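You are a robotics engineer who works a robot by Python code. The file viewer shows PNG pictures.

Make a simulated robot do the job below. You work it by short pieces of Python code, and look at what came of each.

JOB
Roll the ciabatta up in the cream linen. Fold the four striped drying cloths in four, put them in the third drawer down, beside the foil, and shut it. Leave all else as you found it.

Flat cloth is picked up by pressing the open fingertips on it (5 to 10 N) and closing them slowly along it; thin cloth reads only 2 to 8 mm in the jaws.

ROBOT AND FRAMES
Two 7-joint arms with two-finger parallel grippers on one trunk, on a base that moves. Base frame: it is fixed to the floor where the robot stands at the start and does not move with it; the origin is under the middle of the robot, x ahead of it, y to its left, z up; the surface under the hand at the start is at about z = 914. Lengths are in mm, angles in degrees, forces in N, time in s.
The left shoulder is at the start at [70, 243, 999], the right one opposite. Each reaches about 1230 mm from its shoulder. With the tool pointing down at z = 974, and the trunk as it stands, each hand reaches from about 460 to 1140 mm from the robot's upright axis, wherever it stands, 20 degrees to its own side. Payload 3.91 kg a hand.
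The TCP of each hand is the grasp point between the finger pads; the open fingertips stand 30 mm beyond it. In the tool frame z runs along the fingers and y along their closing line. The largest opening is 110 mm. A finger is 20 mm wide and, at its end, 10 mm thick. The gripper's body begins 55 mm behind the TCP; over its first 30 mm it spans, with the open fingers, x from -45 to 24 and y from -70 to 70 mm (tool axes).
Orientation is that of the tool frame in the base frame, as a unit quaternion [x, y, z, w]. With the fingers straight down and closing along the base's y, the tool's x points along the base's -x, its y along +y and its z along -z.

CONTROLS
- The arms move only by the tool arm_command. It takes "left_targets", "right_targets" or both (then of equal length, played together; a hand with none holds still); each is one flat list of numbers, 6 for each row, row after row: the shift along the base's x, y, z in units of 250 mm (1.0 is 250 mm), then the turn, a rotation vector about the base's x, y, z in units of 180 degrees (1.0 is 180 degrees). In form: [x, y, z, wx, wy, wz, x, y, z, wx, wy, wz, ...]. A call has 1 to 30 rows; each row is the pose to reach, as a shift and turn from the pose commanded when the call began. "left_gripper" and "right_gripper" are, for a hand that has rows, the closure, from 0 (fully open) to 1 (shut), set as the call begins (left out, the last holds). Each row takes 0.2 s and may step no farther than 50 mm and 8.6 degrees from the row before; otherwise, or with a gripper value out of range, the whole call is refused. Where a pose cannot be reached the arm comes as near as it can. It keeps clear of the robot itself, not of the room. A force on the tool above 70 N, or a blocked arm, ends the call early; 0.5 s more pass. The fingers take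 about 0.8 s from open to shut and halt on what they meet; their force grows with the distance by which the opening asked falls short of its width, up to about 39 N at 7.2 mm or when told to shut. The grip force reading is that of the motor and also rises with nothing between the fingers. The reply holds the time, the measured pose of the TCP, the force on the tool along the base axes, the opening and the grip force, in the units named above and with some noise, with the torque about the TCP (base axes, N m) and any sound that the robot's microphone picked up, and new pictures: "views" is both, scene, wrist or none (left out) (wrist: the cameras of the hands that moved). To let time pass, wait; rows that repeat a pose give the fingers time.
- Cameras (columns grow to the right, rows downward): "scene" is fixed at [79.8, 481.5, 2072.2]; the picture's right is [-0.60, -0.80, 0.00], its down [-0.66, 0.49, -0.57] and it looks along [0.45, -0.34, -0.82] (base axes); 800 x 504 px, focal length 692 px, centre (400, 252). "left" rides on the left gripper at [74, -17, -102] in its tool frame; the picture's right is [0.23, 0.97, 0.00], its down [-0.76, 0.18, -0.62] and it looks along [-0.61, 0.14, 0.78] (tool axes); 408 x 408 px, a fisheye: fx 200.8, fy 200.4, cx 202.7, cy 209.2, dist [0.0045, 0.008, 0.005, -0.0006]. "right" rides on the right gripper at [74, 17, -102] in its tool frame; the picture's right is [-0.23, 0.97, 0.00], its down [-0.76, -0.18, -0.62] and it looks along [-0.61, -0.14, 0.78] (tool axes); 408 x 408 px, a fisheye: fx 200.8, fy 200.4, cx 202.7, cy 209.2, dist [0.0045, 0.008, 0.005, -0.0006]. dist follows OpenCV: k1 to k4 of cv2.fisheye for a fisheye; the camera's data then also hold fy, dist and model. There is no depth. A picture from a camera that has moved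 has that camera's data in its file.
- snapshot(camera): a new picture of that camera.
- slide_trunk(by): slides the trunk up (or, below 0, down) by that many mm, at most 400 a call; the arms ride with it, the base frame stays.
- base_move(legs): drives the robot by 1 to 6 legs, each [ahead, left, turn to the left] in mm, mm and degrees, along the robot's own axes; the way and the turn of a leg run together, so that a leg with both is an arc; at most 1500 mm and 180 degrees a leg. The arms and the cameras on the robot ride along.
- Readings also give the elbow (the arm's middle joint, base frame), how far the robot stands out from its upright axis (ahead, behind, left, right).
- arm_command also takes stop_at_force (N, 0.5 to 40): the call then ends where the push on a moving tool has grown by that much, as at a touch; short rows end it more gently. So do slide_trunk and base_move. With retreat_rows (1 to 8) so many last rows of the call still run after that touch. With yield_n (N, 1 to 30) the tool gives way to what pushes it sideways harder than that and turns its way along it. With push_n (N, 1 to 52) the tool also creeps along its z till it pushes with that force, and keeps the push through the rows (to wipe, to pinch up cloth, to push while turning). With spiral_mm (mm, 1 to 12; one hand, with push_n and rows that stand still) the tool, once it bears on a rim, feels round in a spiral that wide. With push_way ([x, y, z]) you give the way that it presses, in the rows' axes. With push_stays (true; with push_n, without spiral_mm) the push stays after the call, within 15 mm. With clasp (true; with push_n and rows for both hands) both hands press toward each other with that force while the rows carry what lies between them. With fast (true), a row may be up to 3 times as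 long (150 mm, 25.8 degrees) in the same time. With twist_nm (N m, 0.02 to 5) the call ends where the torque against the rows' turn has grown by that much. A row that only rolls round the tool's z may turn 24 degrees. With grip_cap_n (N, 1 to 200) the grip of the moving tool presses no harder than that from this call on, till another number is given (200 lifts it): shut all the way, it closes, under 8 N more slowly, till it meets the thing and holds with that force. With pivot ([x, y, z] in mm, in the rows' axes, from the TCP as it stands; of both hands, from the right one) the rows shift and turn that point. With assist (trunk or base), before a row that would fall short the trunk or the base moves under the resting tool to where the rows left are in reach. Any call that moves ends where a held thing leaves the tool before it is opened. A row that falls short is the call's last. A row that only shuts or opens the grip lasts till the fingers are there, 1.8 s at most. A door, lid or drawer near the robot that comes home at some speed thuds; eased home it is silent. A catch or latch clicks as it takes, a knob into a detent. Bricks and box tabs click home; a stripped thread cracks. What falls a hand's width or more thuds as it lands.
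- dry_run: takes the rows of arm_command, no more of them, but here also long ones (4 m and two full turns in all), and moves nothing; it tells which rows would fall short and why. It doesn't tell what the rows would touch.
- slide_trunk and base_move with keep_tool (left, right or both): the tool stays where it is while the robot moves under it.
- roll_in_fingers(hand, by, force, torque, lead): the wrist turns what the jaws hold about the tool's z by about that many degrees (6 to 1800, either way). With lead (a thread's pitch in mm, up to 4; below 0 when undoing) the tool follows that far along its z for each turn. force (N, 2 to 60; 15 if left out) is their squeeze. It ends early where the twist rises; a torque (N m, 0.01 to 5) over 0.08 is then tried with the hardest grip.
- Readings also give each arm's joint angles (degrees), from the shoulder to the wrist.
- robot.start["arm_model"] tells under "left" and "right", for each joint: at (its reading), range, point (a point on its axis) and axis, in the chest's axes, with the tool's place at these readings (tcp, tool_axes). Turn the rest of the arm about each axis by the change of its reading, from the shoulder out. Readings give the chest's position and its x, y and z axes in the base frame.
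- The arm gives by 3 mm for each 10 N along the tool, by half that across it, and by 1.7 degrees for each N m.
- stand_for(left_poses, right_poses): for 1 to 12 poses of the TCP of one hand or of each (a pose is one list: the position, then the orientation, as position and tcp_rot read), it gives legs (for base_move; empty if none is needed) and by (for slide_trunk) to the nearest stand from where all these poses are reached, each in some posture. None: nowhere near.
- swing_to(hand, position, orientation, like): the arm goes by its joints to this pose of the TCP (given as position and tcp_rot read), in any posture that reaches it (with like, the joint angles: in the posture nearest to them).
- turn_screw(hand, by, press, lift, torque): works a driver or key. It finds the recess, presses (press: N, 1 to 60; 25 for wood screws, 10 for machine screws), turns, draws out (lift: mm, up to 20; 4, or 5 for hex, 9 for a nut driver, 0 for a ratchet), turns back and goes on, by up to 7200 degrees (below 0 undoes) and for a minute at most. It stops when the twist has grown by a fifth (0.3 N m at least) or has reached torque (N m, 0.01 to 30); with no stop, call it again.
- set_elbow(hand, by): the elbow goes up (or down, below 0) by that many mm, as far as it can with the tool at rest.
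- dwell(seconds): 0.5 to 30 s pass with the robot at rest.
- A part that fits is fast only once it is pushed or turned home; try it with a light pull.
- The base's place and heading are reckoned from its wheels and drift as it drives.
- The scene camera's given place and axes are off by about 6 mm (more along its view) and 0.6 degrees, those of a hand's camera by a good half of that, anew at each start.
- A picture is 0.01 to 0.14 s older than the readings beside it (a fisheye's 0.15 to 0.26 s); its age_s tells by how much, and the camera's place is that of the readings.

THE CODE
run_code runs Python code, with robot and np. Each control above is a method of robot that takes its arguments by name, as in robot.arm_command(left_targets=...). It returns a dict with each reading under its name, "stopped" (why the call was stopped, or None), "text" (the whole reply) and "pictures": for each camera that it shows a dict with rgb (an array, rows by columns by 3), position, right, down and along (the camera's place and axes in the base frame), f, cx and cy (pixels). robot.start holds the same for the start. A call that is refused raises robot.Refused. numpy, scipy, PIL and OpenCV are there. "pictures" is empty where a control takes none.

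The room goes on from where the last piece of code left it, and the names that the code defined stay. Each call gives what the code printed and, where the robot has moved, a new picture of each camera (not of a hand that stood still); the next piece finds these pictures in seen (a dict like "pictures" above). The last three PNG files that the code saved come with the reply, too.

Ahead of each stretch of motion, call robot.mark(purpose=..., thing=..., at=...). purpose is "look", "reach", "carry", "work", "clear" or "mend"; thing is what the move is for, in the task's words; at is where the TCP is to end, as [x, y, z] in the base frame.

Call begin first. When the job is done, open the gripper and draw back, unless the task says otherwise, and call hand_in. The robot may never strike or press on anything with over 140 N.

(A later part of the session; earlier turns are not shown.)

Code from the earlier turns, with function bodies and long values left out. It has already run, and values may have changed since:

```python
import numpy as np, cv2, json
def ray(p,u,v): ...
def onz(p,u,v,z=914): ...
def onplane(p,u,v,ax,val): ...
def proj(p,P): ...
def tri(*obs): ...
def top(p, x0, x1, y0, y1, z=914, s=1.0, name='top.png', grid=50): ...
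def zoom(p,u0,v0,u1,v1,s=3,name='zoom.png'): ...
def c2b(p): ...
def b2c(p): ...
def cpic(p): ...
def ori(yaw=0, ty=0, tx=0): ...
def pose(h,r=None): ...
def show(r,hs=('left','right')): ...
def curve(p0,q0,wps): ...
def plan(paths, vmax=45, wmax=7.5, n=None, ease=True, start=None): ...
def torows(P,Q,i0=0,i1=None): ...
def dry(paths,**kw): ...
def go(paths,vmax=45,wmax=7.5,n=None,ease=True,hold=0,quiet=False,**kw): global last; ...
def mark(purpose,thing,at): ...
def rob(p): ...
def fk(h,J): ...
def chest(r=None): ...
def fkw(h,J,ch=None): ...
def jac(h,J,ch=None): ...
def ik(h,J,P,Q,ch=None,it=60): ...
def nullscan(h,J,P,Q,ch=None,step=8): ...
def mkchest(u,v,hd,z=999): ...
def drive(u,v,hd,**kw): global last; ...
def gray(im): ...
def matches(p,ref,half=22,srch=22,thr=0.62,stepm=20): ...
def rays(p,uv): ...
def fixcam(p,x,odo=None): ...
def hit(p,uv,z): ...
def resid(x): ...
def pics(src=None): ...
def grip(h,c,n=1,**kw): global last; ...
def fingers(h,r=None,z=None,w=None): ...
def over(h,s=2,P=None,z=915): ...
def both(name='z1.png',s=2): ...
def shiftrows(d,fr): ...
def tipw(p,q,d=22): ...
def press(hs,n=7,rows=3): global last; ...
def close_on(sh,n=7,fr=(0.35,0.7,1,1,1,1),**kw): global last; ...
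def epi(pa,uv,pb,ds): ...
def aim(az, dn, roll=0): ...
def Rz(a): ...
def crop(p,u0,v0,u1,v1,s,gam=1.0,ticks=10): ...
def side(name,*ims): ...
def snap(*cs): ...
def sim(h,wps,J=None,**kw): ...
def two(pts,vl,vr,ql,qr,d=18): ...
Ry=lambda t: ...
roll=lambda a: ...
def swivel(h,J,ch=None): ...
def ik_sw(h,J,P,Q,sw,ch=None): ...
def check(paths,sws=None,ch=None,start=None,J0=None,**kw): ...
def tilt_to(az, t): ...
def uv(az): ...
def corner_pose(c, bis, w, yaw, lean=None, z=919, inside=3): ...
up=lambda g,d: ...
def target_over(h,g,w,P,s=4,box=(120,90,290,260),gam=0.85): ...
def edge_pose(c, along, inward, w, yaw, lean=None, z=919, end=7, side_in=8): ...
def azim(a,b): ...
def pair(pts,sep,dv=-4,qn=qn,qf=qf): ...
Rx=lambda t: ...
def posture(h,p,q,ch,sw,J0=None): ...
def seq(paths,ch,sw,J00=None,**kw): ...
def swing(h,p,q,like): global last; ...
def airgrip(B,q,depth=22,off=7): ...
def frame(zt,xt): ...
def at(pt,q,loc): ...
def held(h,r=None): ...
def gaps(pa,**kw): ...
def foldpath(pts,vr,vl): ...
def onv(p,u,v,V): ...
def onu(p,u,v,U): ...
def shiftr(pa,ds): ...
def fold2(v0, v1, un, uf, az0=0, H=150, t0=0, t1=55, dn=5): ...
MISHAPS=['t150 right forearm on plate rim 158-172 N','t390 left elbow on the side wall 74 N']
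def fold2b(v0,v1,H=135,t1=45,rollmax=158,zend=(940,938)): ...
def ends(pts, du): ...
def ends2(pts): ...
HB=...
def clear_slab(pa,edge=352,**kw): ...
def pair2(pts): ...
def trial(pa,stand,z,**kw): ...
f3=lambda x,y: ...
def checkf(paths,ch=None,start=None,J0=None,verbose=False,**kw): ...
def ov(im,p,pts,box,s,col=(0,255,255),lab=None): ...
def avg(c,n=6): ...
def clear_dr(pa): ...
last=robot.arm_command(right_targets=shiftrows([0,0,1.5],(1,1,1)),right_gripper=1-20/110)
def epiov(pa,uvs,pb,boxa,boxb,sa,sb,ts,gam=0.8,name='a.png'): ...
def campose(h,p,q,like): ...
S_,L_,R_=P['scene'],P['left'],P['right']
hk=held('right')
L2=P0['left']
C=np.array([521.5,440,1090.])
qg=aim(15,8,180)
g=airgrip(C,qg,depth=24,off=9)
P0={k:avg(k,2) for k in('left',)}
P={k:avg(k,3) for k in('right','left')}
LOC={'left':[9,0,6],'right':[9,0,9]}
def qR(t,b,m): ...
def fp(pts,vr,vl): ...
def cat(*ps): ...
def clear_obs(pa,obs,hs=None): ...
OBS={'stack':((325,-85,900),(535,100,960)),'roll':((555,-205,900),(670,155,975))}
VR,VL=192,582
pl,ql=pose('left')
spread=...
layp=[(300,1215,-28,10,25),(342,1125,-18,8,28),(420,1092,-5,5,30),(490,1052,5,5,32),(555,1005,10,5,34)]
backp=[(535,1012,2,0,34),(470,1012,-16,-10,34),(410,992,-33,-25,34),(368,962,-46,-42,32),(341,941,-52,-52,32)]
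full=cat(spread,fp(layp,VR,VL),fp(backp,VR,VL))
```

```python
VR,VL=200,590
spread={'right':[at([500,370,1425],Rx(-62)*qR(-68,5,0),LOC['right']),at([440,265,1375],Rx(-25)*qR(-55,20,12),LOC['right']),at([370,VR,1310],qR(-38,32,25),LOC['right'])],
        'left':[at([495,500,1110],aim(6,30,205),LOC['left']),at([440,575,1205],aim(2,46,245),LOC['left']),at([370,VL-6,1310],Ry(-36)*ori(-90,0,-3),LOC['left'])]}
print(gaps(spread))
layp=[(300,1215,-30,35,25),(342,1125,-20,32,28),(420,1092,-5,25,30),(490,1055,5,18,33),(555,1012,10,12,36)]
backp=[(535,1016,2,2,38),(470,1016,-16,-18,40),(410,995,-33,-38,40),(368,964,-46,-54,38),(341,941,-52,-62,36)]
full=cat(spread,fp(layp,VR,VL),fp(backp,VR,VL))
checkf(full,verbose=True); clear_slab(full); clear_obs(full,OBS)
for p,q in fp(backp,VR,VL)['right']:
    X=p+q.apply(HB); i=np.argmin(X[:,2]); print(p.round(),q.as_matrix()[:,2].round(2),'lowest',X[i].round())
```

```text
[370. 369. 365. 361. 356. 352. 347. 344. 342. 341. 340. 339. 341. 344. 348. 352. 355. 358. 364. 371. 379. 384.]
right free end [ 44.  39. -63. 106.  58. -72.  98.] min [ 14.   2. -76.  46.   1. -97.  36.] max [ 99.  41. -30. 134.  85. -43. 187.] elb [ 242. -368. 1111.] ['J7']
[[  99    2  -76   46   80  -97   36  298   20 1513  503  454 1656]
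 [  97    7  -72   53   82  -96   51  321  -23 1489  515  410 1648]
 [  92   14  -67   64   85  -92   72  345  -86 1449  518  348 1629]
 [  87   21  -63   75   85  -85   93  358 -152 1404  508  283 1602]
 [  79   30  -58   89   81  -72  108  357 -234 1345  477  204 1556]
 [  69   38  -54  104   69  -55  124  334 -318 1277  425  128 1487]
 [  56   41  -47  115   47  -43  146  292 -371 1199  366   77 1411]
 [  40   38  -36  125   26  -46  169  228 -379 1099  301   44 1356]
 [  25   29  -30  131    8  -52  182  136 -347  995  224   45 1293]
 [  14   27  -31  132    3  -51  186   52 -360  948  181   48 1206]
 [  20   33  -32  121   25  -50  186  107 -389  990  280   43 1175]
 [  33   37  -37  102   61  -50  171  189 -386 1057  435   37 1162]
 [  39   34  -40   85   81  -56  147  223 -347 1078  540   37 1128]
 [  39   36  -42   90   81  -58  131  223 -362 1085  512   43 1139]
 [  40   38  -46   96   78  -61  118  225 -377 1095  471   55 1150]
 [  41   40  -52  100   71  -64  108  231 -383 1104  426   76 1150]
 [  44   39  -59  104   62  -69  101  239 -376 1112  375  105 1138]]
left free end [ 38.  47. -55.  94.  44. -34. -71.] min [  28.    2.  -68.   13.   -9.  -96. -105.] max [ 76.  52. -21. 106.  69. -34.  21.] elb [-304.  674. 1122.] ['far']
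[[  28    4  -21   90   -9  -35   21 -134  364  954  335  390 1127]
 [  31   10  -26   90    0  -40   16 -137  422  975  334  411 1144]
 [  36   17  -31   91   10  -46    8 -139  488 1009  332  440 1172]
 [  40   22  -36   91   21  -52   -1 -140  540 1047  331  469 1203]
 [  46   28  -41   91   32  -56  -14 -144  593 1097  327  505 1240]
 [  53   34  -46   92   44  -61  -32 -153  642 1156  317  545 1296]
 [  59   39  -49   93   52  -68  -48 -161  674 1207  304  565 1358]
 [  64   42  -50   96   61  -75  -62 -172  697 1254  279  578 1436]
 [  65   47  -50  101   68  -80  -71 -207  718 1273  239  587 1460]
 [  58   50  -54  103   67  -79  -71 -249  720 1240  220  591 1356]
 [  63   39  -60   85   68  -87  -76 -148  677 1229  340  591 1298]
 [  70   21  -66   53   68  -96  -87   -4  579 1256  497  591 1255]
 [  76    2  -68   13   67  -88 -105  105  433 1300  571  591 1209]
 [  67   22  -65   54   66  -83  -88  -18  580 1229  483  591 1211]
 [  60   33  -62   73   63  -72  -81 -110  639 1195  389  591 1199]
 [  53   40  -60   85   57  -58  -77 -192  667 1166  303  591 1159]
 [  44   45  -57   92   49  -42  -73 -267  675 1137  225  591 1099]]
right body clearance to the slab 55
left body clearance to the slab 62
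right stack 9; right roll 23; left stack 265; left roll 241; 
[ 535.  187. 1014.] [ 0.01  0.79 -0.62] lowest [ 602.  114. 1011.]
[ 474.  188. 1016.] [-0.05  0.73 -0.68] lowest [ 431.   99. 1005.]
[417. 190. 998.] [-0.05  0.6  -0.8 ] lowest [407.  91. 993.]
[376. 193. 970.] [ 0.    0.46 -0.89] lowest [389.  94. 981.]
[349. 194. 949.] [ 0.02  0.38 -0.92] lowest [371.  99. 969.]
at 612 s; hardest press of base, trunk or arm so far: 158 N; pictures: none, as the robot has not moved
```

```python
VR,VL=203,593
spread={'right':[at([495,370,1440],Rx(-62)*qR(-68,5,0),LOC['right']),at([420,270,1410],Rx(-28)*qR(-62,12,12),LOC['right']),at([325,VR,1345],qR(-55,20,28),LOC['right'])],
        'left':[at([490,505,1120],aim(6,30,205),LOC['left']),at([420,578,1230],aim(2,46,245),LOC['left']),at([325,VL-6,1345],Ry(-34)*ori(-90,0,-3),LOC['left'])]}
print(gaps(spread)); checkf(spread)
def fp(pts,vr,vl):
    return {'right':[at([u,vr,z],qR(tr,b,m),LOC['right']) for u,z,t,tr,b,m in pts],'left':[at([u,vl,z],Ry(t)*ori(-90,0,-3),LOC['left']) for u,z,t,tr,b,m in pts]}
layp=[(342,1125,-20,-48,22,30),(420,1092,-5,-35,20,32),(490,1055,5,-22,16,34),(555,1012,10,-12,12,36)]
backp=[(535,1016,2,-14,2,38),(470,1016,-16,-24,-18,40),(410,995,-33,-36,-38,40),(368,964,-46,-46,-54,38),(341,941,-52,-52,-62,36)]
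def endJ(pa,ch=None,start=None,J0=None):
    out=plan(pa,start=start); res={}
    for h,(Ps,Qs) in out.items():
        J=np.array((J0 or {}).get(h,last[h+'_joint angles']),float)
        for p,q in zip(Ps,Qs): J,e=ik(h,J,p,q,ch)
        res[h]=J
    return res
Je=endJ(spread); c0,A0=chest(); ch2=(c0-[0,0,150],A0)
st={h:(spread[h][-1][0]-[0,0,150],spread[h][-1][1]) for h in spread}
rest=cat(fp(layp,VR,VL),fp(backp,VR,VL))
checkf(rest,ch=ch2,start=st,J0=Je,verbose=True)
```

```text
[370. 370. 367. 363. 359. 355. 351. 349. 347. 347. 347. 347. 349. 353. 356. 358. 362. 368. 378. 384.]
right free end [ 35.  38. -36. 134.  14. -49. 170.] min [ 35.   2. -76.  46.  14. -97.  36.] max [ 99.  43. -36. 134.  86. -47. 170.] elb [ 204. -387. 1074.] ['J7']
left free end [ 67.  48. -49. 103.  70. -84. -70.] min [ 28.   4. -49.  90.  -9. -84. -70.] max [ 67.  48. -21. 103.  70. -35.  21.] elb [-215.  725. 1292.] []
right free end [ 57.  42. -65. 112.  68. -78. 105.] min [ 29.  36. -65.  97.  11. -78. 105.] max [ 57.  43. -36. 134.  78. -48. 174.] elb [ 292. -367. 1047.] ['J7', 'LOW']
[[  35   38  -36  134   14  -49  170  204 -387  924  220   34 1194]
 [  29   36  -36  131   12  -49  173  168 -392  890  232   39 1137]
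 [  37   40  -37  118   35  -48  173  213 -400  941  349   40 1138]
 [  45   40  -43   99   63  -49  159  251 -382  983  488   40 1112]
 [  49   42  -46   99   75  -56  142  266 -385 1009  494   43 1132]
 [  51   43  -50  103   78  -62  128  273 -392 1026  459   56 1149]
 [  54   43  -55  107   76  -68  117  280 -390 1038  419   78 1150]
 [  56   42  -61  110   71  -75  108  289 -376 1047  374  109 1138]]
left free end [ 46.  51. -53. 103.  50. -45. -69.] min [  46.    7.  -68.   24.   50. -104.  -99.] max [ 83.  51. -49. 103.  73. -45. -69.] elb [-301.  706. 1030.] []
[[  67   48  -49  103   70  -84  -70 -215  725 1142  215  588 1358]
 [  69   44  -54   95   72  -92  -73 -176  709 1136  280  594 1308]
 [  76   29  -62   68   73 -103  -80  -44  636 1162  442  594 1275]
 [  83    7  -68   24   69 -101  -99   94  478 1209  581  594 1209]
 [  76   21  -64   53   70  -95  -87   10  583 1157  507  594 1212]
 [  69   33  -60   76   67  -83  -79  -90  655 1112  399  594 1201]
 [  61   42  -57   90   62  -69  -75 -178  689 1074  306  594 1161]
 [  51   49  -54  100   55  -53  -72 -262  704 1042  224  594 1098]]
at 612 s; hardest press of base, trunk or arm so far: 158 N; pictures: none, as the robot has not moved
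```

```python
spread={'right':[at([495,370,1440],Rx(-62)*qR(-72,5,0),LOC['right']),at([420,270,1410],Rx(-28)*qR(-72,8,12),LOC['right']),at([325,VR,1345],qR(-68,10,32),LOC['right'])],
        'left':[at([490,505,1120],aim(6,30,205),LOC['left']),at([420,578,1230],aim(2,46,245),LOC['left']),at([325,VL-6,1345],Ry(-40)*ori(-90,0,-3),LOC['left'])]}
checkf(spread); Je=endJ(spread)
st={h:(spread[h][-1][0]-[0,0,150],spread[h][-1][1]) for h in spread}
print('swivel',swivel('right',Je['right']))
for sw in (10,25,40):
    J=posture('right',*st['right'],ch2,sw,Je['right']); print(sw,J.round(),fkw('right',J,ch2)[2][3].round())
    checkf({'right':rest['right']},ch=ch2,start={'right':st['right']},J0={'right':J},verbose=(sw==25))
```

```text
right free end [ 39.  41. -39. 134.  16. -50. 156.] min [ 39.   2. -76.  46.  16. -97.  36.] max [ 99.  44. -39. 134.  86. -47. 156.] elb [ 221. -400. 1101.] []
left free end [ 65.  50. -47. 105.  68. -77. -70.] min [ 28.   4. -48.  90.  -9. -77. -70.] max [ 65.  50. -21. 105.  68. -35.  21.] elb [-232.  729. 1283.] []
swivel -37.41749871441897
10 [  99.   54. -109.  134.  -10.  -48.  217.] [ 307. -450. 1309.]
right free end [ 128.    8. -163.  112.   11.    6.  213.] min [  87.    8. -163.   97.  -14.  -50.  213.] max [ 128.   54. -104.  134.   37.   12.  237.] elb [ 253.  -90. 1567.] ['J3', 'J7', 'sing']
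25 [ 117.   47. -130.  134.  -17.  -51.  235.] [ 301. -411. 1423.]
right free end [ 127.   11. -161.  112.  -19.    6.  242.] min [ 105.   11. -161.   97.  -19.  -54.  235.] max [ 127.   49. -124.  134.    6.   11.  261.] elb [ 264. -110. 1559.] ['J3', 'J7', 'sing']
[[ 117   47 -130  134  -17  -51  235  301 -411 1423  223   32 1204]
 [ 107   48 -125  132  -19  -54  247  319 -408 1360  225   38 1151]
 [ 106   49 -125  120   -8  -34  257  318 -412 1353  335   40 1138]
 [ 108   42 -133   98    6   -3  261  333 -356 1371  493   40 1111]
 [ 115   37 -142  100    1    8  256  325 -327 1430  487   45 1136]
 [ 121   32 -149  105   -7   11  249  312 -289 1482  444   63 1152]
 [ 125   23 -155  109  -15   10  244  294 -211 1530  397   94 1146]
 [ 127   11 -161  112  -19    6  242  264 -110 1559  345  125 1124]]
40 [ 130.   37. -145.  134.  -23.  -56.  252.] [ 278. -348. 1525.]
right free end [ 126.   13. -159.  112.  -44.    8.  264.] min [ 109.   13. -159.   97.  -44.  -58.  252.] max [ 130.   42. -135.  134.  -15.   12.  283.] elb [ 275. -131. 1549.] ['J3', 'J7', 'sing']
at 612 s; hardest press of base, trunk or arm so far: 158 N; pictures: none, as the robot has not moved
```

```python
pa={'right':[at([505,370,1440],aim(40,72,200),LOC['right']),at([480,260,1360],aim(52,58,222),LOC['right']),at([470,215,1270],aim(58,42,235),LOC['right'])],
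    'left':[at([495,505,1115],aim(8,28,205),LOC['left']),at([480,600,1250],aim(8,36,250),LOC['left']),at([480,570,1410],aim(18,32,295),LOC['left'])]}
print(gaps(pa)); ok=checkf(pa,verbose=True); c=clear_slab(pa)
```

```text
[370. 369. 365. 359. 355. 352. 350. 348. 348. 351. 355. 357. 358. 361. 365. 372. 379. 382.]
right free end [ 71.  47. -67. 110.  58. -60.  86.] min [ 71.   2. -76.  46.  58. -97.  36.] max [ 99.  47. -67. 110.  80. -60.  86.] elb [ 319. -394. 1302.] []
[[  99    2  -76   46   80  -97   36  298   20 1513  503  454 1656]
 [  97   12  -74   63   79  -96   49  335  -63 1492  484  389 1647]
 [  94   22  -73   79   77  -93   61  357 -154 1461  459  308 1623]
 [  89   31  -71   92   74  -86   70  361 -245 1416  437  224 1573]
 [  82   39  -69  102   69  -77   77  351 -317 1370  418  158 1512]
 [  75   45  -68  109   62  -65   83  330 -375 1323  405  105 1441]]
left free end [ 76.  38. -59.  94.  40. -69. -71.] min [ 28.   4. -59.  90.  -9. -69. -71.] max [ 76.  38. -21.  94.  43. -35.  21.] elb [-109.  685. 1327.] []
[[  28    4  -21   90   -9  -35   21 -134  364  954  335  390 1127]
 [  34   16  -30   91    7  -45   10 -144  478 1000  326  438 1167]
 [  44   26  -39   91   24  -53   -7 -144  575 1077  326  494 1228]
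 [  54   34  -46   90   37  -56  -29 -147  642 1161  324  553 1306]
 [  63   37  -52   91   43  -62  -49 -137  673 1234  326  564 1392]
 [  72   38  -57   93   41  -67  -64 -120  684 1298  324  533 1473]]
right body clearance to the slab 349
left body clearance to the slab 99
at 612 s; hardest press of base, trunk or arm so far: 158 N; pictures: none, as the robot has not moved
```

```python
mark('work','green striped drying cloth',pa['left'][-1][0])
r=go(pa,vmax=32,hold=3)
P={k:avg(k,1) for k in('right','left','scene')}
```

```text
right [ 474.1  209.3 1281.4] z [ 0.39  0.64 -0.66] y [-0.2   0.76  0.62] F [0.  9.3 4.4] w 2.0 g 39.3 elb [ 313. -402. 1306.] J [ 72.  47. -67. 112.  58. -60.  86.]
left [ 476.8  556.4 1409.2] z [ 0.81  0.25 -0.53] y [ 0.59 -0.26  0.77] F [ 1.5 -9.8 -3.8] w 1.9 g 39.0 elb [-116.  682. 1326.] J [ 76.  38. -58.  95.  40. -70. -71.]
t 616.6 stopped None base [-352.  -30.] 24.5 chest z 1415.8
   left joints allow a turn about the tool's z of: [150.0, -280.0] | right joints allow a turn about the tool's z of: [140.0, -310.0] | hardest press of base, trunk or arm so far: 158 N | stops so far: 3
at 618 s; hardest press of base, trunk or arm so far: 158 N; pictures: scene, right, left
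```

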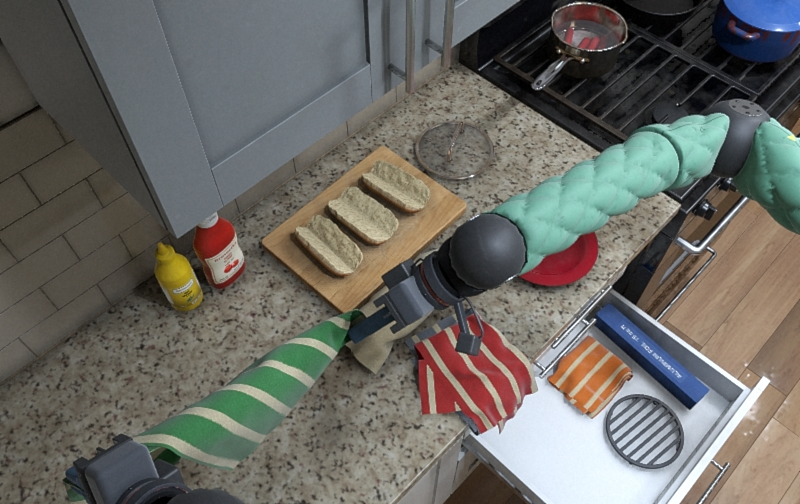

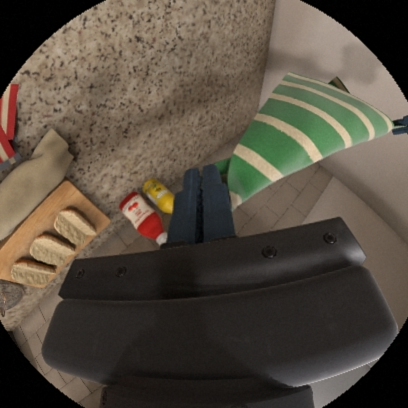

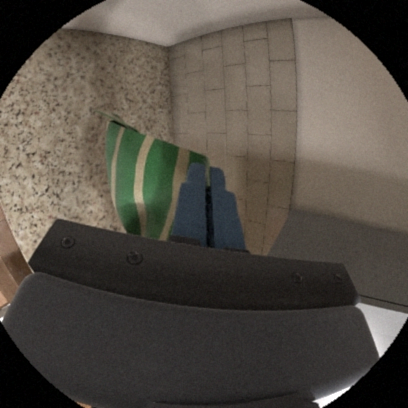

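```python
pl,ql=pose('left'); pr,qr=pose('right'); e=(pl-pr)/np.linalg.norm(pl-pr)
mark('mend','green striped drying cloth',pr+e*16)
r=go({'right':[(pr+e*16,qr)]},vmax=10,hold=2); show(last,['left'])
P={k:avg(k,3) for k in('right','left','scene')}
side('a.png',crop(P['right'],190,55,408,225,4,0.75),crop(P['left'],85,95,235,250,4.4,0.7))
side('b.png',crop(P['scene'],50,295,400,504,4,0.8))
```

```text
right [ 474.   222.5 1285.3] z [ 0.39  0.63 -0.67] y [-0.19  0.77  0.61] F [0.3 1.6 0.9] w 1.9 g 39.0 elb [ 318. -387. 1307.] J [ 72.  46. -67. 111.  58. -61.  87.]
t 619.2 stopped None base [-352.  -30.] 24.5 chest z 1415.8
   right joints allow a turn about the tool's z of: [140.0, -310.0] | hardest press of base, trunk or arm so far: 158 N | stops so far: 3
left [ 476.6  559.9 1409.8] z [ 0.81  0.26 -0.53] y [ 0.59 -0.25  0.77] F [ 1.3 -2.1 -0.4] w 1.9 g 38.4 elb [-117.  682. 1326.] J [ 76.  38. -58.  95.  40. -70. -71.]
t 619.2 stopped None base [-352.  -30.] 24.5 chest z 1415.8
   right joints allow a turn about the tool's z of: [140.0, -310.0] | hardest press of base, trunk or arm so far: 158 N | stops so far: 3
at 620 s; hardest press of base, trunk or arm so far: 158 N; pictures: scene, right, left, a.png, b.png
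```

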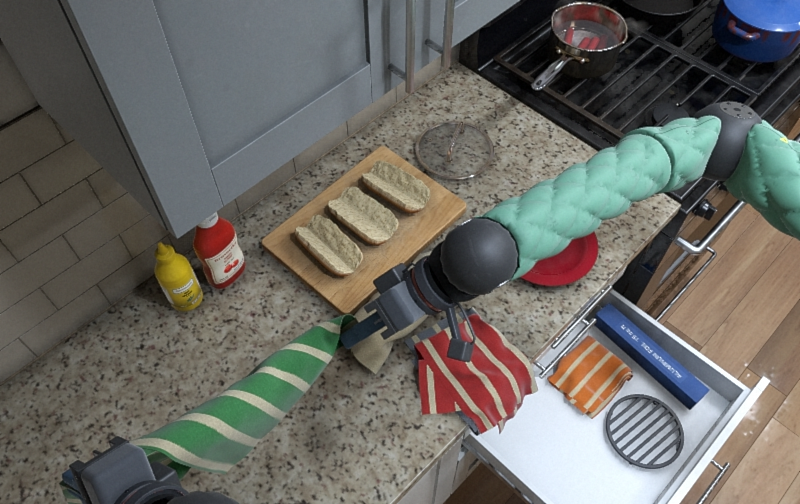

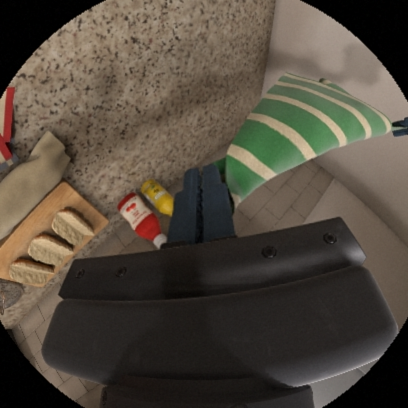

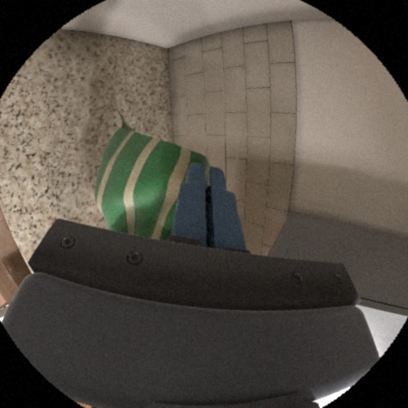

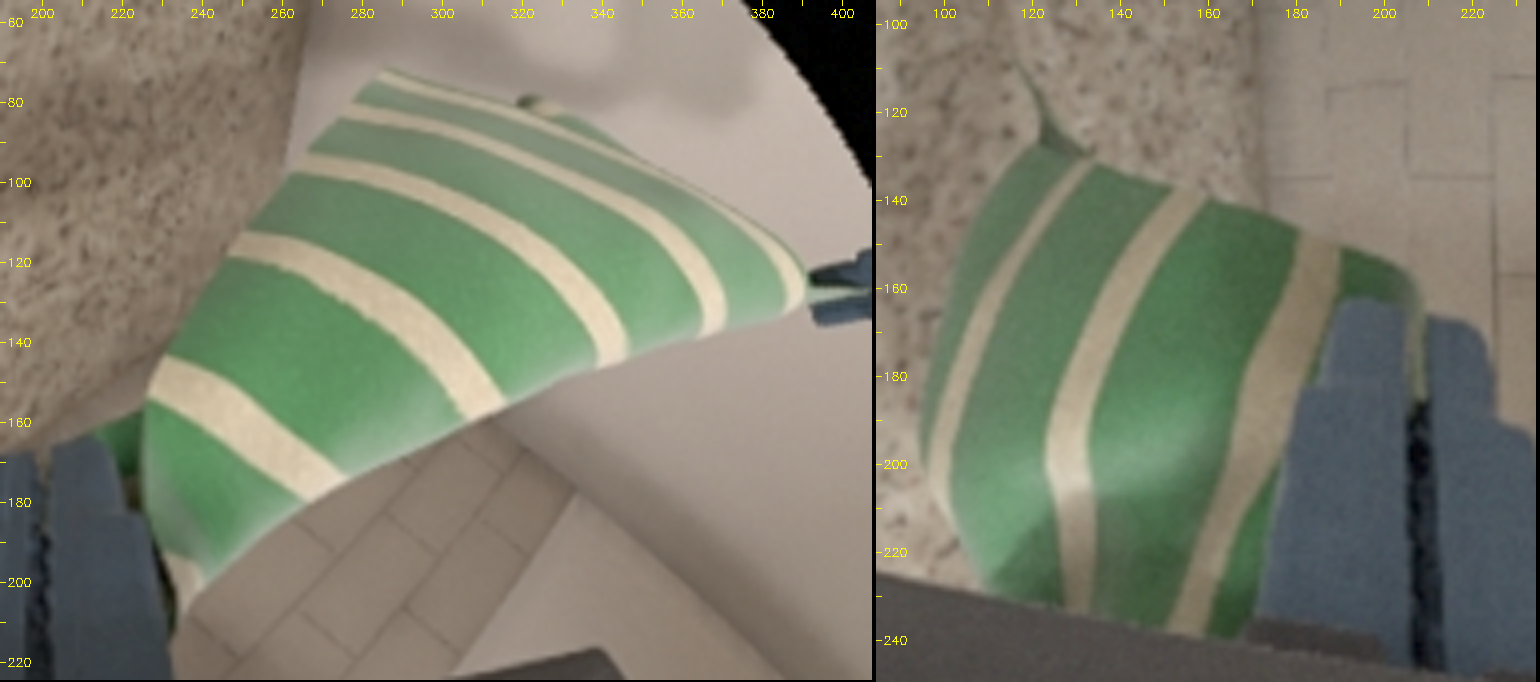

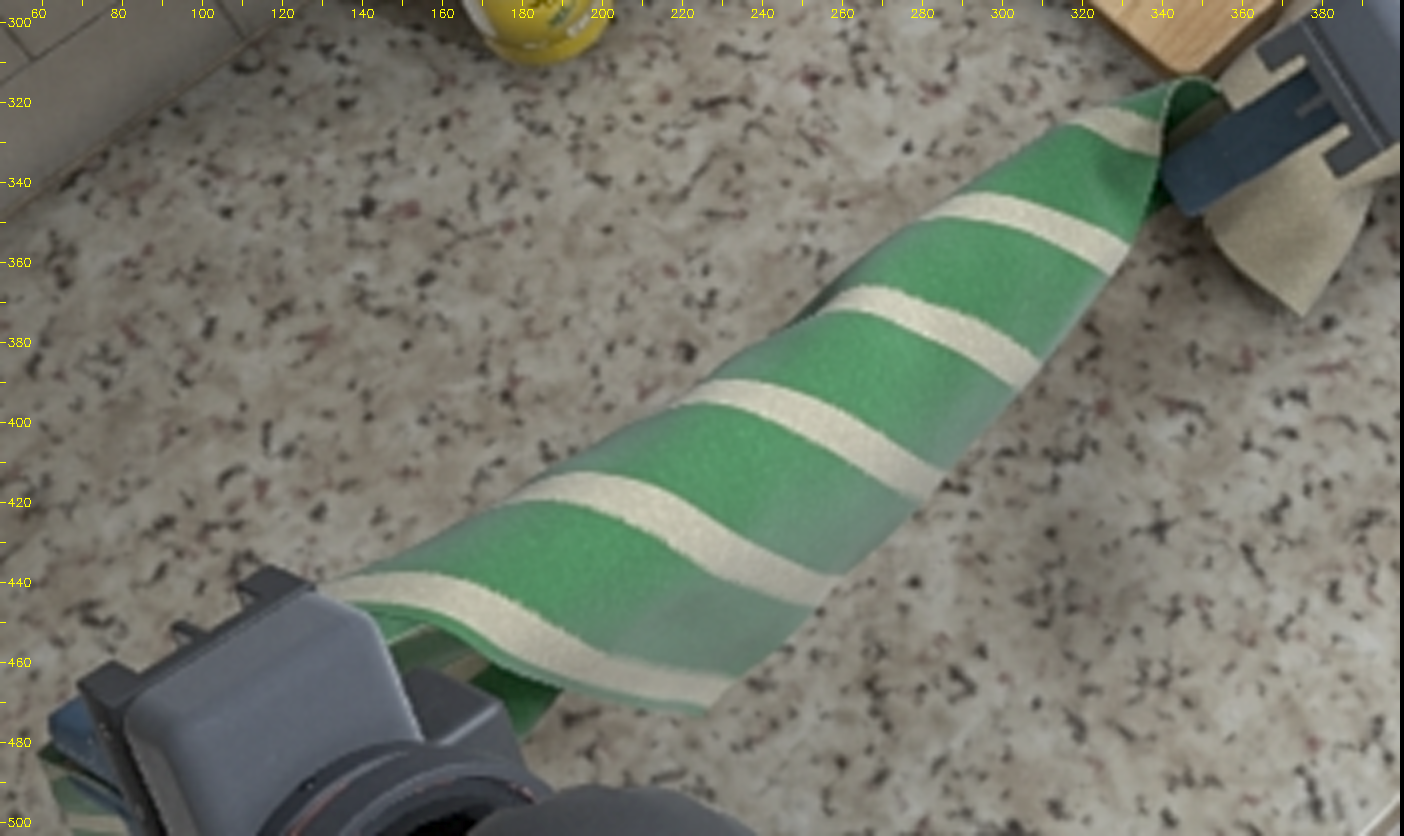

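```python
X,e=tri((P['scene'],226,473),(P['right'],286,71)); print('B',X,e,'dist',np.linalg.norm(X-held('right')).round())
pa={'right':[(np.array([440,185,1290.]),aim(55,35,225)),(np.array([385,220,1210.]),aim(50,18,200)),(np.array([370,300,1115.]),aim(45,5,180))],
    'left':[(np.array([485,550,1440.]),aim(22,30,310)),(np.array([495,510,1475.]),aim(27,25,330)),(np.array([505,470,1490.]),aim(30,20,345))]}
ok=checkf(pa,verbose=True); c=clear_slab(pa); c2=clear_obs(pa,OBS)
if ok and min(c,c2)>30:
    mark('clear','green striped drying cloth',pa['right'][-1][0])
    grip('right',1-40/110,n=3)
    r=go(pa,vmax=32,hold=4); robot.dwell(seconds=1.5)
    P={k:avg(k,1) for k in('right','left','scene')}
    side('a.png',crop(P['right'],110,20,310,250,4,0.75),crop(P['scene'],60,330,260,504,4.4,0.7))
```

```text
B [ 471.7  445.8 1219. ] [5.0, 5.0] dist 224.0
right free end [ 51.  36. -77. 113. -25. -53.  84.] min [ 51.  36. -77. 110. -25. -61.  84.] max [ 72.  51. -67. 124.  58. -52.  87.] elb [ 270. -333. 1137.] []
[[  72   45  -67  110   58  -61   86  324 -380 1304  399  103 1412]
 [  69   51  -68  120   44  -56   86  303 -434 1298  337   57 1391]
 [  60   48  -72  124   12  -52   86  288 -419 1233  272   79 1278]
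 [  52   38  -76  116  -21  -53   84  273 -347 1148  238  153 1151]]
left free end [ 89.  31. -74.  94.  26. -76. -98.] min [ 76.  31. -74.  93.  26. -76. -98.] max [ 89.  37. -58.  94.  40. -69. -72.] elb [ -48.  651. 1418.] []
[[  76   37  -58   93   40  -69  -72 -108  682 1322  323  511 1511]
 [  81   36  -63   93   37  -72  -82  -90  677 1359  334  482 1539]
 [  85   34  -68   94   32  -74  -90  -71  667 1390  341  436 1555]
 [  89   32  -73   94   27  -76  -97  -51  653 1415  349  388 1556]]
right body clearance to the slab 108
left body clearance to the slab 462
right stack 99; right roll 220; left stack 587; left roll 557; 
right [ 474.   223.5 1286.3] z [ 0.39  0.63 -0.67] y [-0.2   0.77  0.61] F [ 0.3 -0.2 -0.1] w 40.0 g 0.2 elb [ 320. -385. 1308.] J [ 72.  45. -67. 111.  58. -62.  87.]
t 622.2 stopped None base [-352.  -30.] 24.5 chest z 1415.8
   right joints allow a turn about the tool's z of: [140.0, -310.0] | hardest press of base, trunk or arm so far: 158 N | stops so far: 3
right [ 368.9  300.6 1114.5] z [ 0.7   0.71 -0.09] y [-0.71  0.71  0.  ] F [ 0.4 -0.1  0.6] w 40.0 g 0.1 elb [ 265. -337. 1139.] J [ 52.  37. -77. 115. -25. -54.  84.]
left [ 505.   470.2 1489.8] z [ 0.82  0.47 -0.34] y [ 0.55 -0.8   0.24] F [ 1.1 -0.8  0.1] w 1.9 g 38.8 elb [ -59.  651. 1424.] J [ 90.  32. -74.  96.  26. -77. -98.]
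t 625.6 stopped None base [-352.  -30.] 24.5 chest z 1415.3
   left joints allow a turn about the tool's z of: [120.0, -260.0] | right joints allow a turn about the tool's z of: [180.0, -310.0] | hardest press of base, trunk or arm so far: 158 N | stops so far: 3
at 629 s; hardest press of base, trunk or arm so far: 158 N; pictures: scene, right, left, a.png
```

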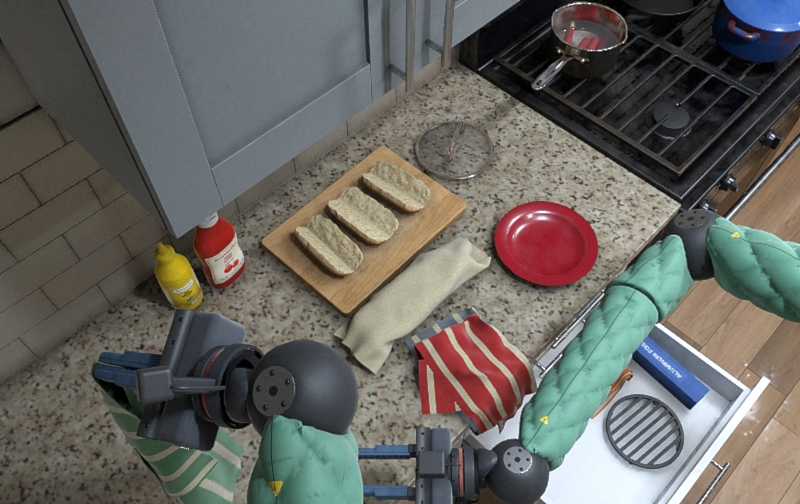

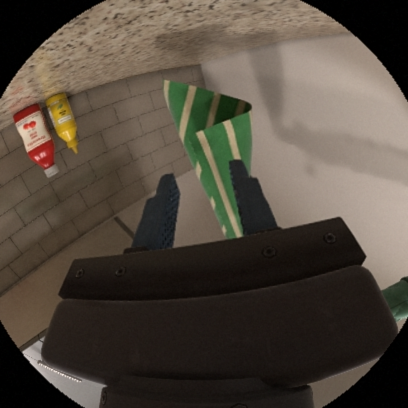

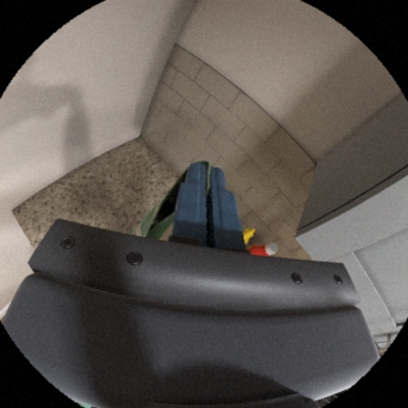

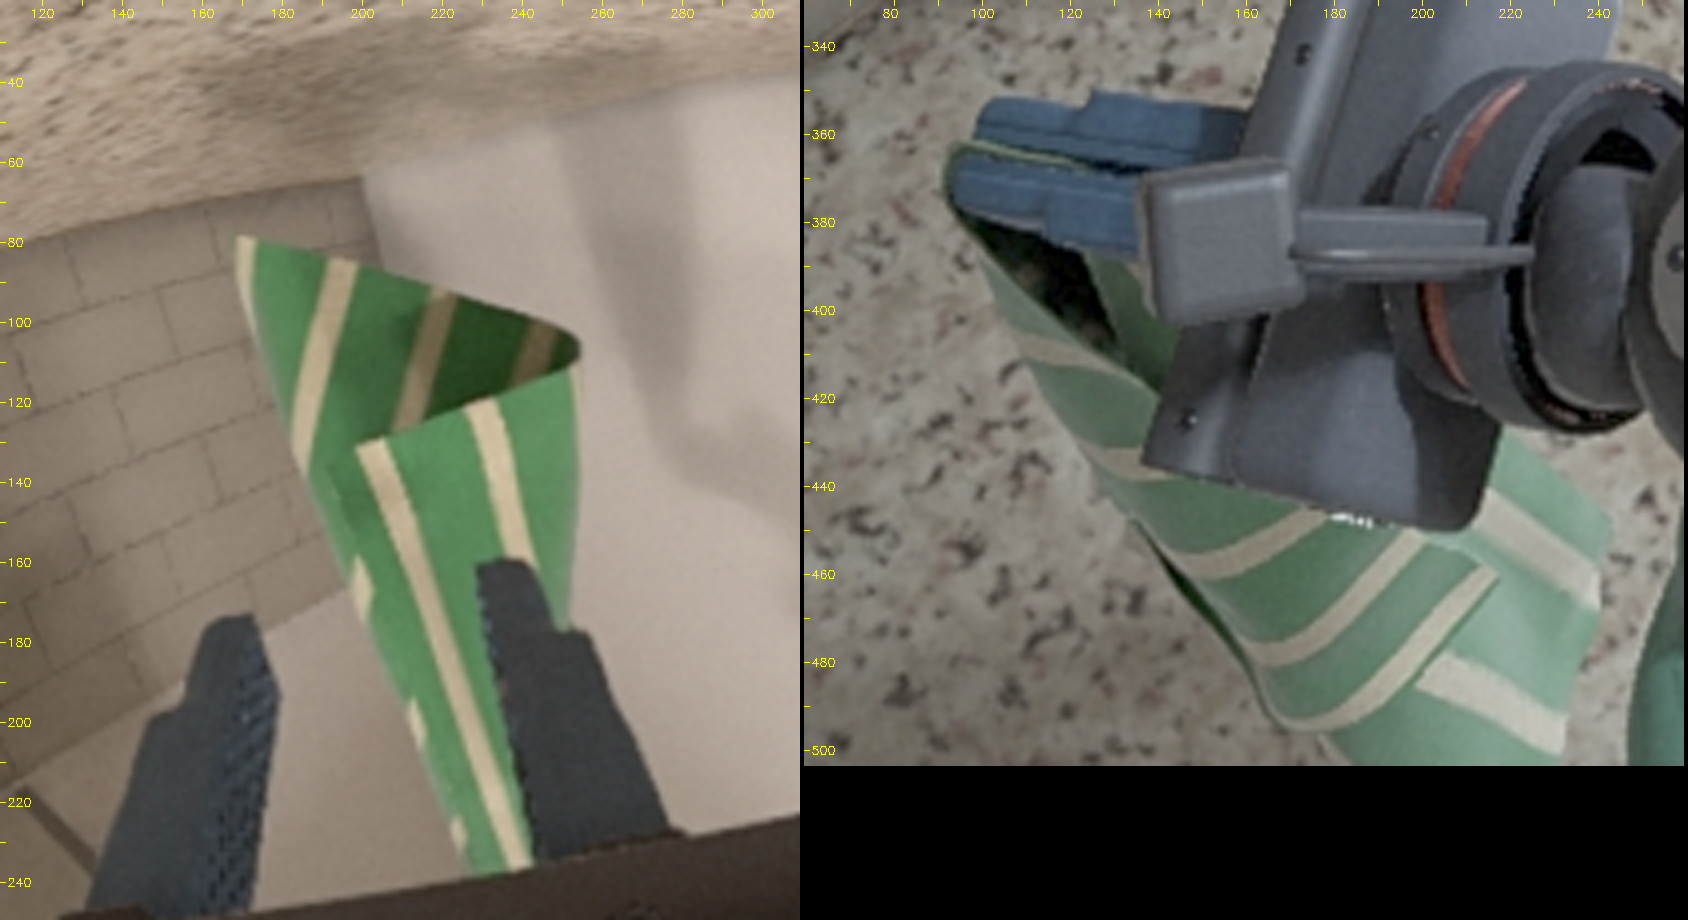

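```python
P={k:avg(k,3) for k in('right','scene')}; S_,R_=P['scene'],P['right']; hk=held('left')
side('a.png',crop(R_,160,100,270,200,7,0.75),crop(S_,190,410,260,504,8,0.7))
for obs in [((R_,184,135),(S_,243,447)),((R_,199,129),(S_,240,464)),((R_,227,120),(S_,232,499))]:
    X,e=tri(*obs); print([o[1:] for o in obs],X,e,'dist',round(np.linalg.norm(X-hk)))
```

```text
[(184, 135), (243, 447)] [ 527.9  407.5 1108.8] [6.5, 6.5] dist 394
[(199, 129), (240, 464)] [ 512.2  425.  1105.4] [6.9, 6.9] dist 394
[(227, 120), (232, 499)] [ 483.6  460.  1100.8] [5.4, 5.4] dist 396
at 629 s; hardest press of base, trunk or arm so far: 158 N; pictures: a.png
```

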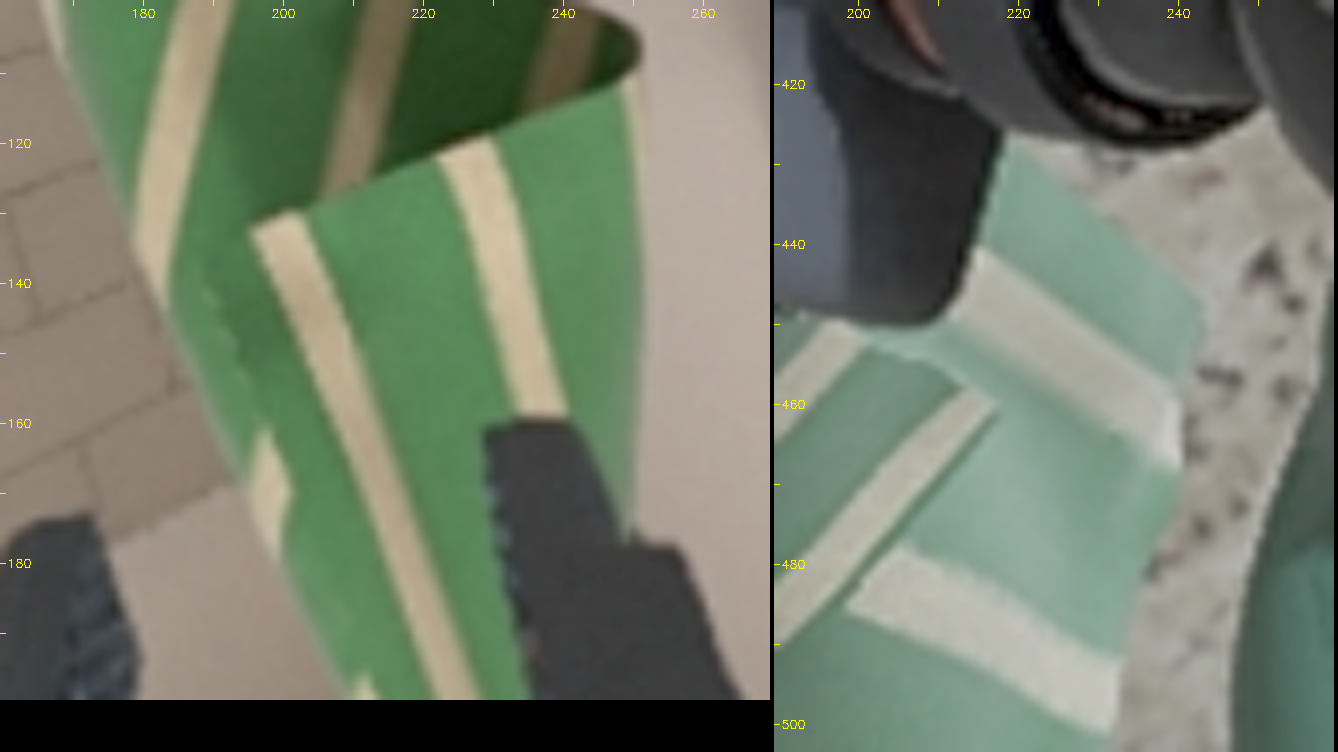

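```python
pl,ql=pose('left'); K0=np.array([528,409,1109.]); Dl=np.array([15,-10,0.])
Kn=hk+Dl+Rz(-65).apply(K0-hk); print(Kn.round())
qg=aim(62,4,180); g=airgrip(Kn,qg,depth=23,off=9); pre=(g[0]-qg.apply([0,0,85]),qg)
pa={'left':[at(hk+Dl,Rz(-65)*ql,LOC['left'])],'right':[pre]}
ok=checkf(pa); checkf({'right':[pre,g]}); c=clear_slab(pa)
if ok:
    mark('reach','green striped drying cloth',g[0])
    r=go(pa,vmax=30,wmax=5,hold=4); robot.dwell(seconds=1.0)
    P={k:avg(k,2) for k in('right','scene')}
    side('a.png',crop(P['right'],130,50,300,250,4.5,0.75),crop(P['scene'],120,360,340,504,4.4,0.7))
```

```text
[ 472.  423. 1109.]
left free end [  85.   36.  -66.   80.  107.  -44. -190.] min [  85.   31.  -74.   80.   26.  -76. -190.] max [ 89.  39. -66.  95. 107. -36. -98.] elb [ -89.  678. 1389.] ['J7']
right free end [ 57.  36. -78. 103. -23. -26.  87.] min [ 51.  36. -78. 103. -25. -53.  84.] max [ 57.  37. -77. 113. -23. -26.  87.] elb [ 293. -322. 1174.] []
right free end [ 59.  28. -78.  91. -23. -23.  87.] min [ 51.  28. -78.  91. -25. -53.  84.] max [ 59.  37. -77. 113. -22. -23.  87.] elb [ 302. -243. 1171.] []
left body clearance to the slab 537
right body clearance to the slab 108
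at 629 s; hardest press of base, trunk or arm so far: 158 N; pictures: none, as the robot has not moved
```

```python
for yw,ro in((-45,340),(-50,332),(-55,325)):
    Kn=hk+Dl+Rz(yw).apply(K0-hk); qg=aim(126+yw,14,180); g=airgrip(Kn,qg,depth=23,off=9); pre=(g[0]-qg.apply([0,0,85]),qg)
    pa={'left':[at(hk+Dl,aim(30+yw,22,ro),LOC['left'])],'right':[pre]}
    print(yw,Kn.round()); checkf(pa); checkf({'right':[pre,g]})
```

```text
-45 [ 490.  407. 1109.]
left free end [  88.   38.  -72.   88.   73.  -41. -144.] min [  88.   31.  -74.   88.   26.  -76. -144.] max [ 89.  38. -72.  95.  73. -41. -98.] elb [ -99.  685. 1414.] []
right free end [ 77.  40. -97.  95.   0.  -0.  78.] min [ 51.  36. -97.  95. -25. -53.  78.] max [ 77.  41. -77. 113.   0.  -0.  84.] elb [ 339. -333. 1313.] ['sing']
right free end [ 76.  31. -96.  85.   1.   0.  78.] min [ 51.  31. -97.  85. -25. -53.  78.] max [ 77.  42. -77. 113.   1.   0.  84.] elb [ 347. -250. 1294.] ['sing']
-50 [ 485.  410. 1109.]
left free end [  86.   37.  -68.   87.   80.  -42. -147.] min [  86.   31.  -74.   87.   26.  -76. -147.] max [ 89.  37. -68.  95.  80. -42. -98.] elb [ -95.  683. 1399.] []
right free end [ 75.  40. -94.  98.   1.  -8.  77.] min [ 51.  36. -94.  98. -25. -53.  77.] max [ 75.  41. -77. 113.   1.  -8.  84.] elb [ 336. -334. 1298.] ['sing']
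right free end [ 74.  31. -93.  87.   2.  -7.  76.] min [ 51.  31. -94.  87. -25. -53.  76.] max [ 75.  41. -77. 113.   2.  -7.  84.] elb [ 343. -251. 1280.] ['sing']
-55 [ 481.  414. 1109.]
left free end [  84.   36.  -65.   85.   87.  -43. -149.] min [  84.   31.  -74.   85.   26.  -76. -149.] max [ 89.  37. -65.  95.  87. -43. -98.] elb [ -90.  679. 1385.] []
right free end [ 72.  40. -91. 101.   1. -16.  76.] min [ 51.  36. -91. 101. -25. -53.  76.] max [ 72.  40. -77. 113.   1. -16.  84.] elb [ 331. -331. 1278.] ['sing']
right free end [ 72.  31. -91.  89.   2. -14.  75.] min [ 51.  31. -91.  89. -25. -53.  75.] max [ 72.  40. -77. 113.   2. -14.  84.] elb [ 338. -249. 1262.] ['sing']
at 629 s; hardest press of base, trunk or arm so far: 158 N; pictures: none, as the robot has not moved
```

```python
yw,ro=-55,325
Kn=hk+Dl+Rz(yw).apply(K0-hk); qg=aim(62,2,180); g=airgrip(Kn,qg,depth=23,off=9); pre=(g[0]-qg.apply([0,0,90]),qg)
pa={'left':[at(hk+Dl,aim(30+yw,22,ro),LOC['left'])],'right':[pre]}
if checkf(pa):
    mark('reach','green striped drying cloth',g[0])
    r=go(pa,vmax=30,wmax=5,hold=4); robot.dwell(seconds=1.0)
    P={k:avg(k,2) for k in('right','scene')}
    side('a.png',crop(P['right'],130,50,300,250,4.5,0.75),crop(P['scene'],120,360,340,504,4.4,0.7))
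```

```text
left free end [  84.   36.  -65.   85.   87.  -43. -149.] min [  84.   31.  -74.   85.   26.  -76. -149.] max [ 89.  37. -65.  95.  87. -43. -98.] elb [ -90.  679. 1385.] []
right free end [ 55.  37. -75. 102. -28. -25.  90.] min [ 51.  36. -77. 102. -28. -53.  84.] max [ 55.  38. -75. 113. -25. -25.  90.] elb [ 284. -334. 1162.] []
left [ 516.5  465.4 1491.8] z [ 0.84 -0.39 -0.38] y [-0.15 -0.83  0.53] F [ 2.5 -0.9  1.4] w 1.9 g 39.1 elb [-100.  680. 1389.] J [  84.   37.  -64.   87.   86.  -44. -148.]
right [ 435.4  328.7 1121.2] z [ 0.47  0.88 -0.03] y [-0.88  0.47 -0.  ] F [ 0.3 -0.   0.1] w 40.0 g 0.1 elb [ 278. -341. 1163.] J [ 54.  38. -75. 104. -28. -25.  89.]
t 632.0 stopped None base [-352.  -30.] 24.5 chest z 1416.3
   left joints allow a turn about the tool's z of: [20.0, -320.0] | right joints allow a turn about the tool's z of: [210.0, -320.0] | hardest press of base, trunk or arm so far: 158 N | stops so far: 3
at 634 s; hardest press of base, trunk or arm so far: 158 N; pictures: scene, right, left, a.png
```

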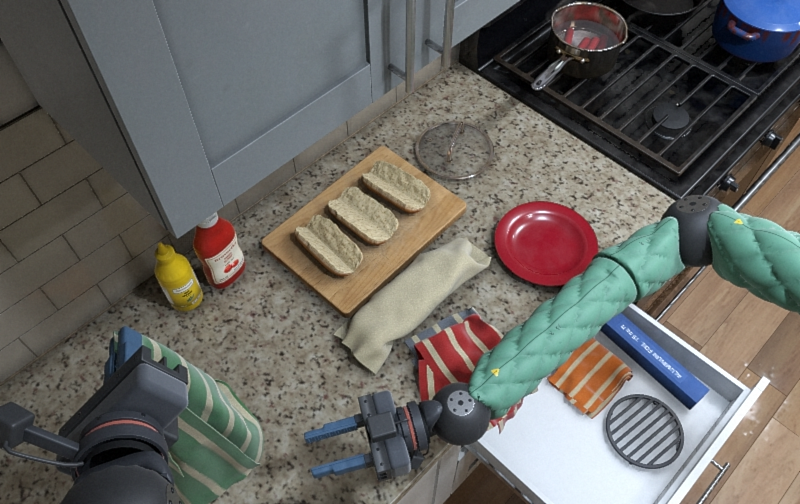

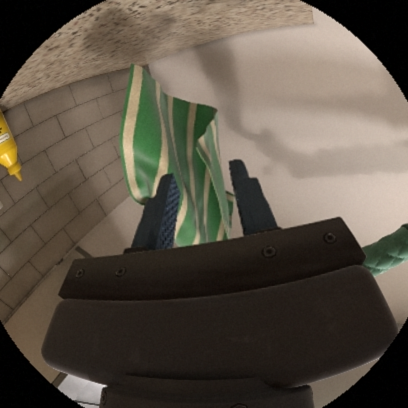

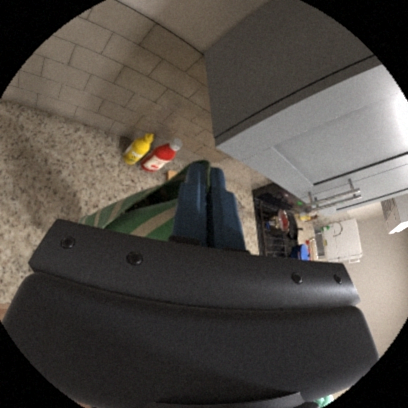

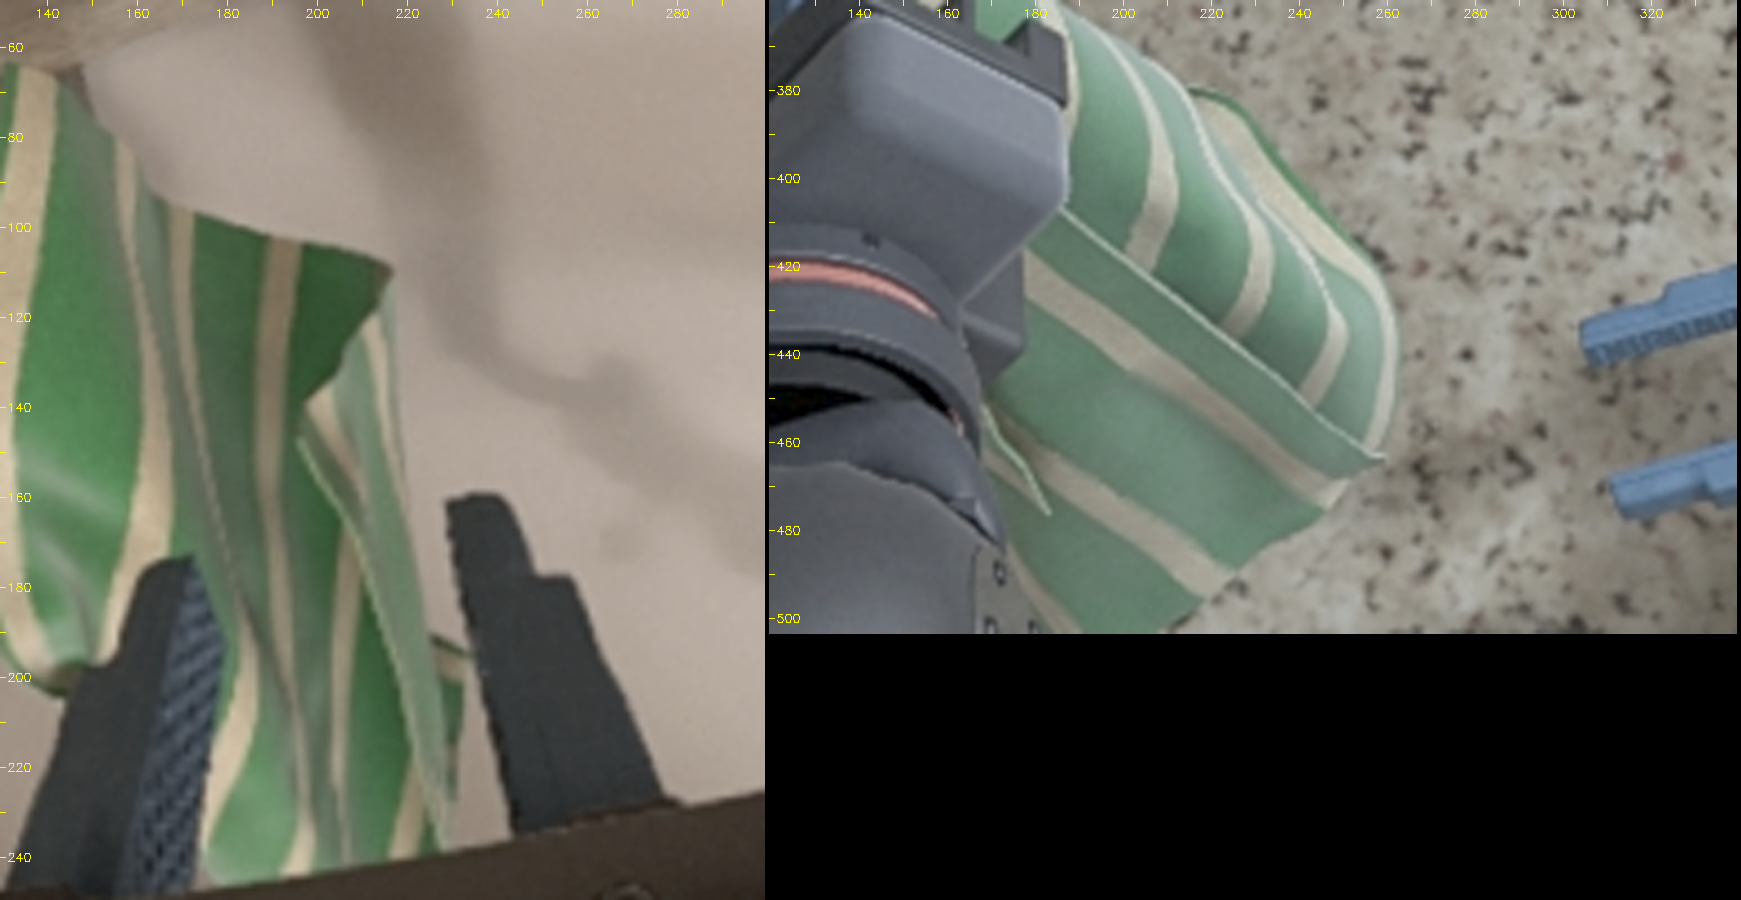

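```python
S_,R_=P['scene'],P['right']; hk=held('left'); pr,qr=pose('right')
tp=[proj(S_,pr+qr.apply([0,s*25,30])) for s in(1,-1)]; print(np.round(tp,1))
off=np.mean([[305,438],[311.5,472.5]],0)-np.mean(tp,0); print('pixel offset',off.round(1))
for a_,b_ in [((196,146),(259.5,463)),((199,138),(248,473)),((211,119),(222,492))]:
    X,e=tri((R_,*a_),(S_,*(np.array(b_)-off))); print(a_,X,e,'dist',round(np.linalg.norm(X-hk)))
```

```text
[[309.1 480.3]
 [301.5 445.6]]
pixel offset [ 2.9 -7.7]
(196, 146) [ 488.3  410.4 1116.5] [1.3, 1.3] dist 386
(199, 138) [ 491.6  428.5 1112.7] [0.8, 0.8] dist 387
(211, 119) [ 497.1  470.5 1102.8] [1.9, 1.9] dist 395
at 634 s; hardest press of base, trunk or arm so far: 158 N; pictures: none, as the robot has not moved
```

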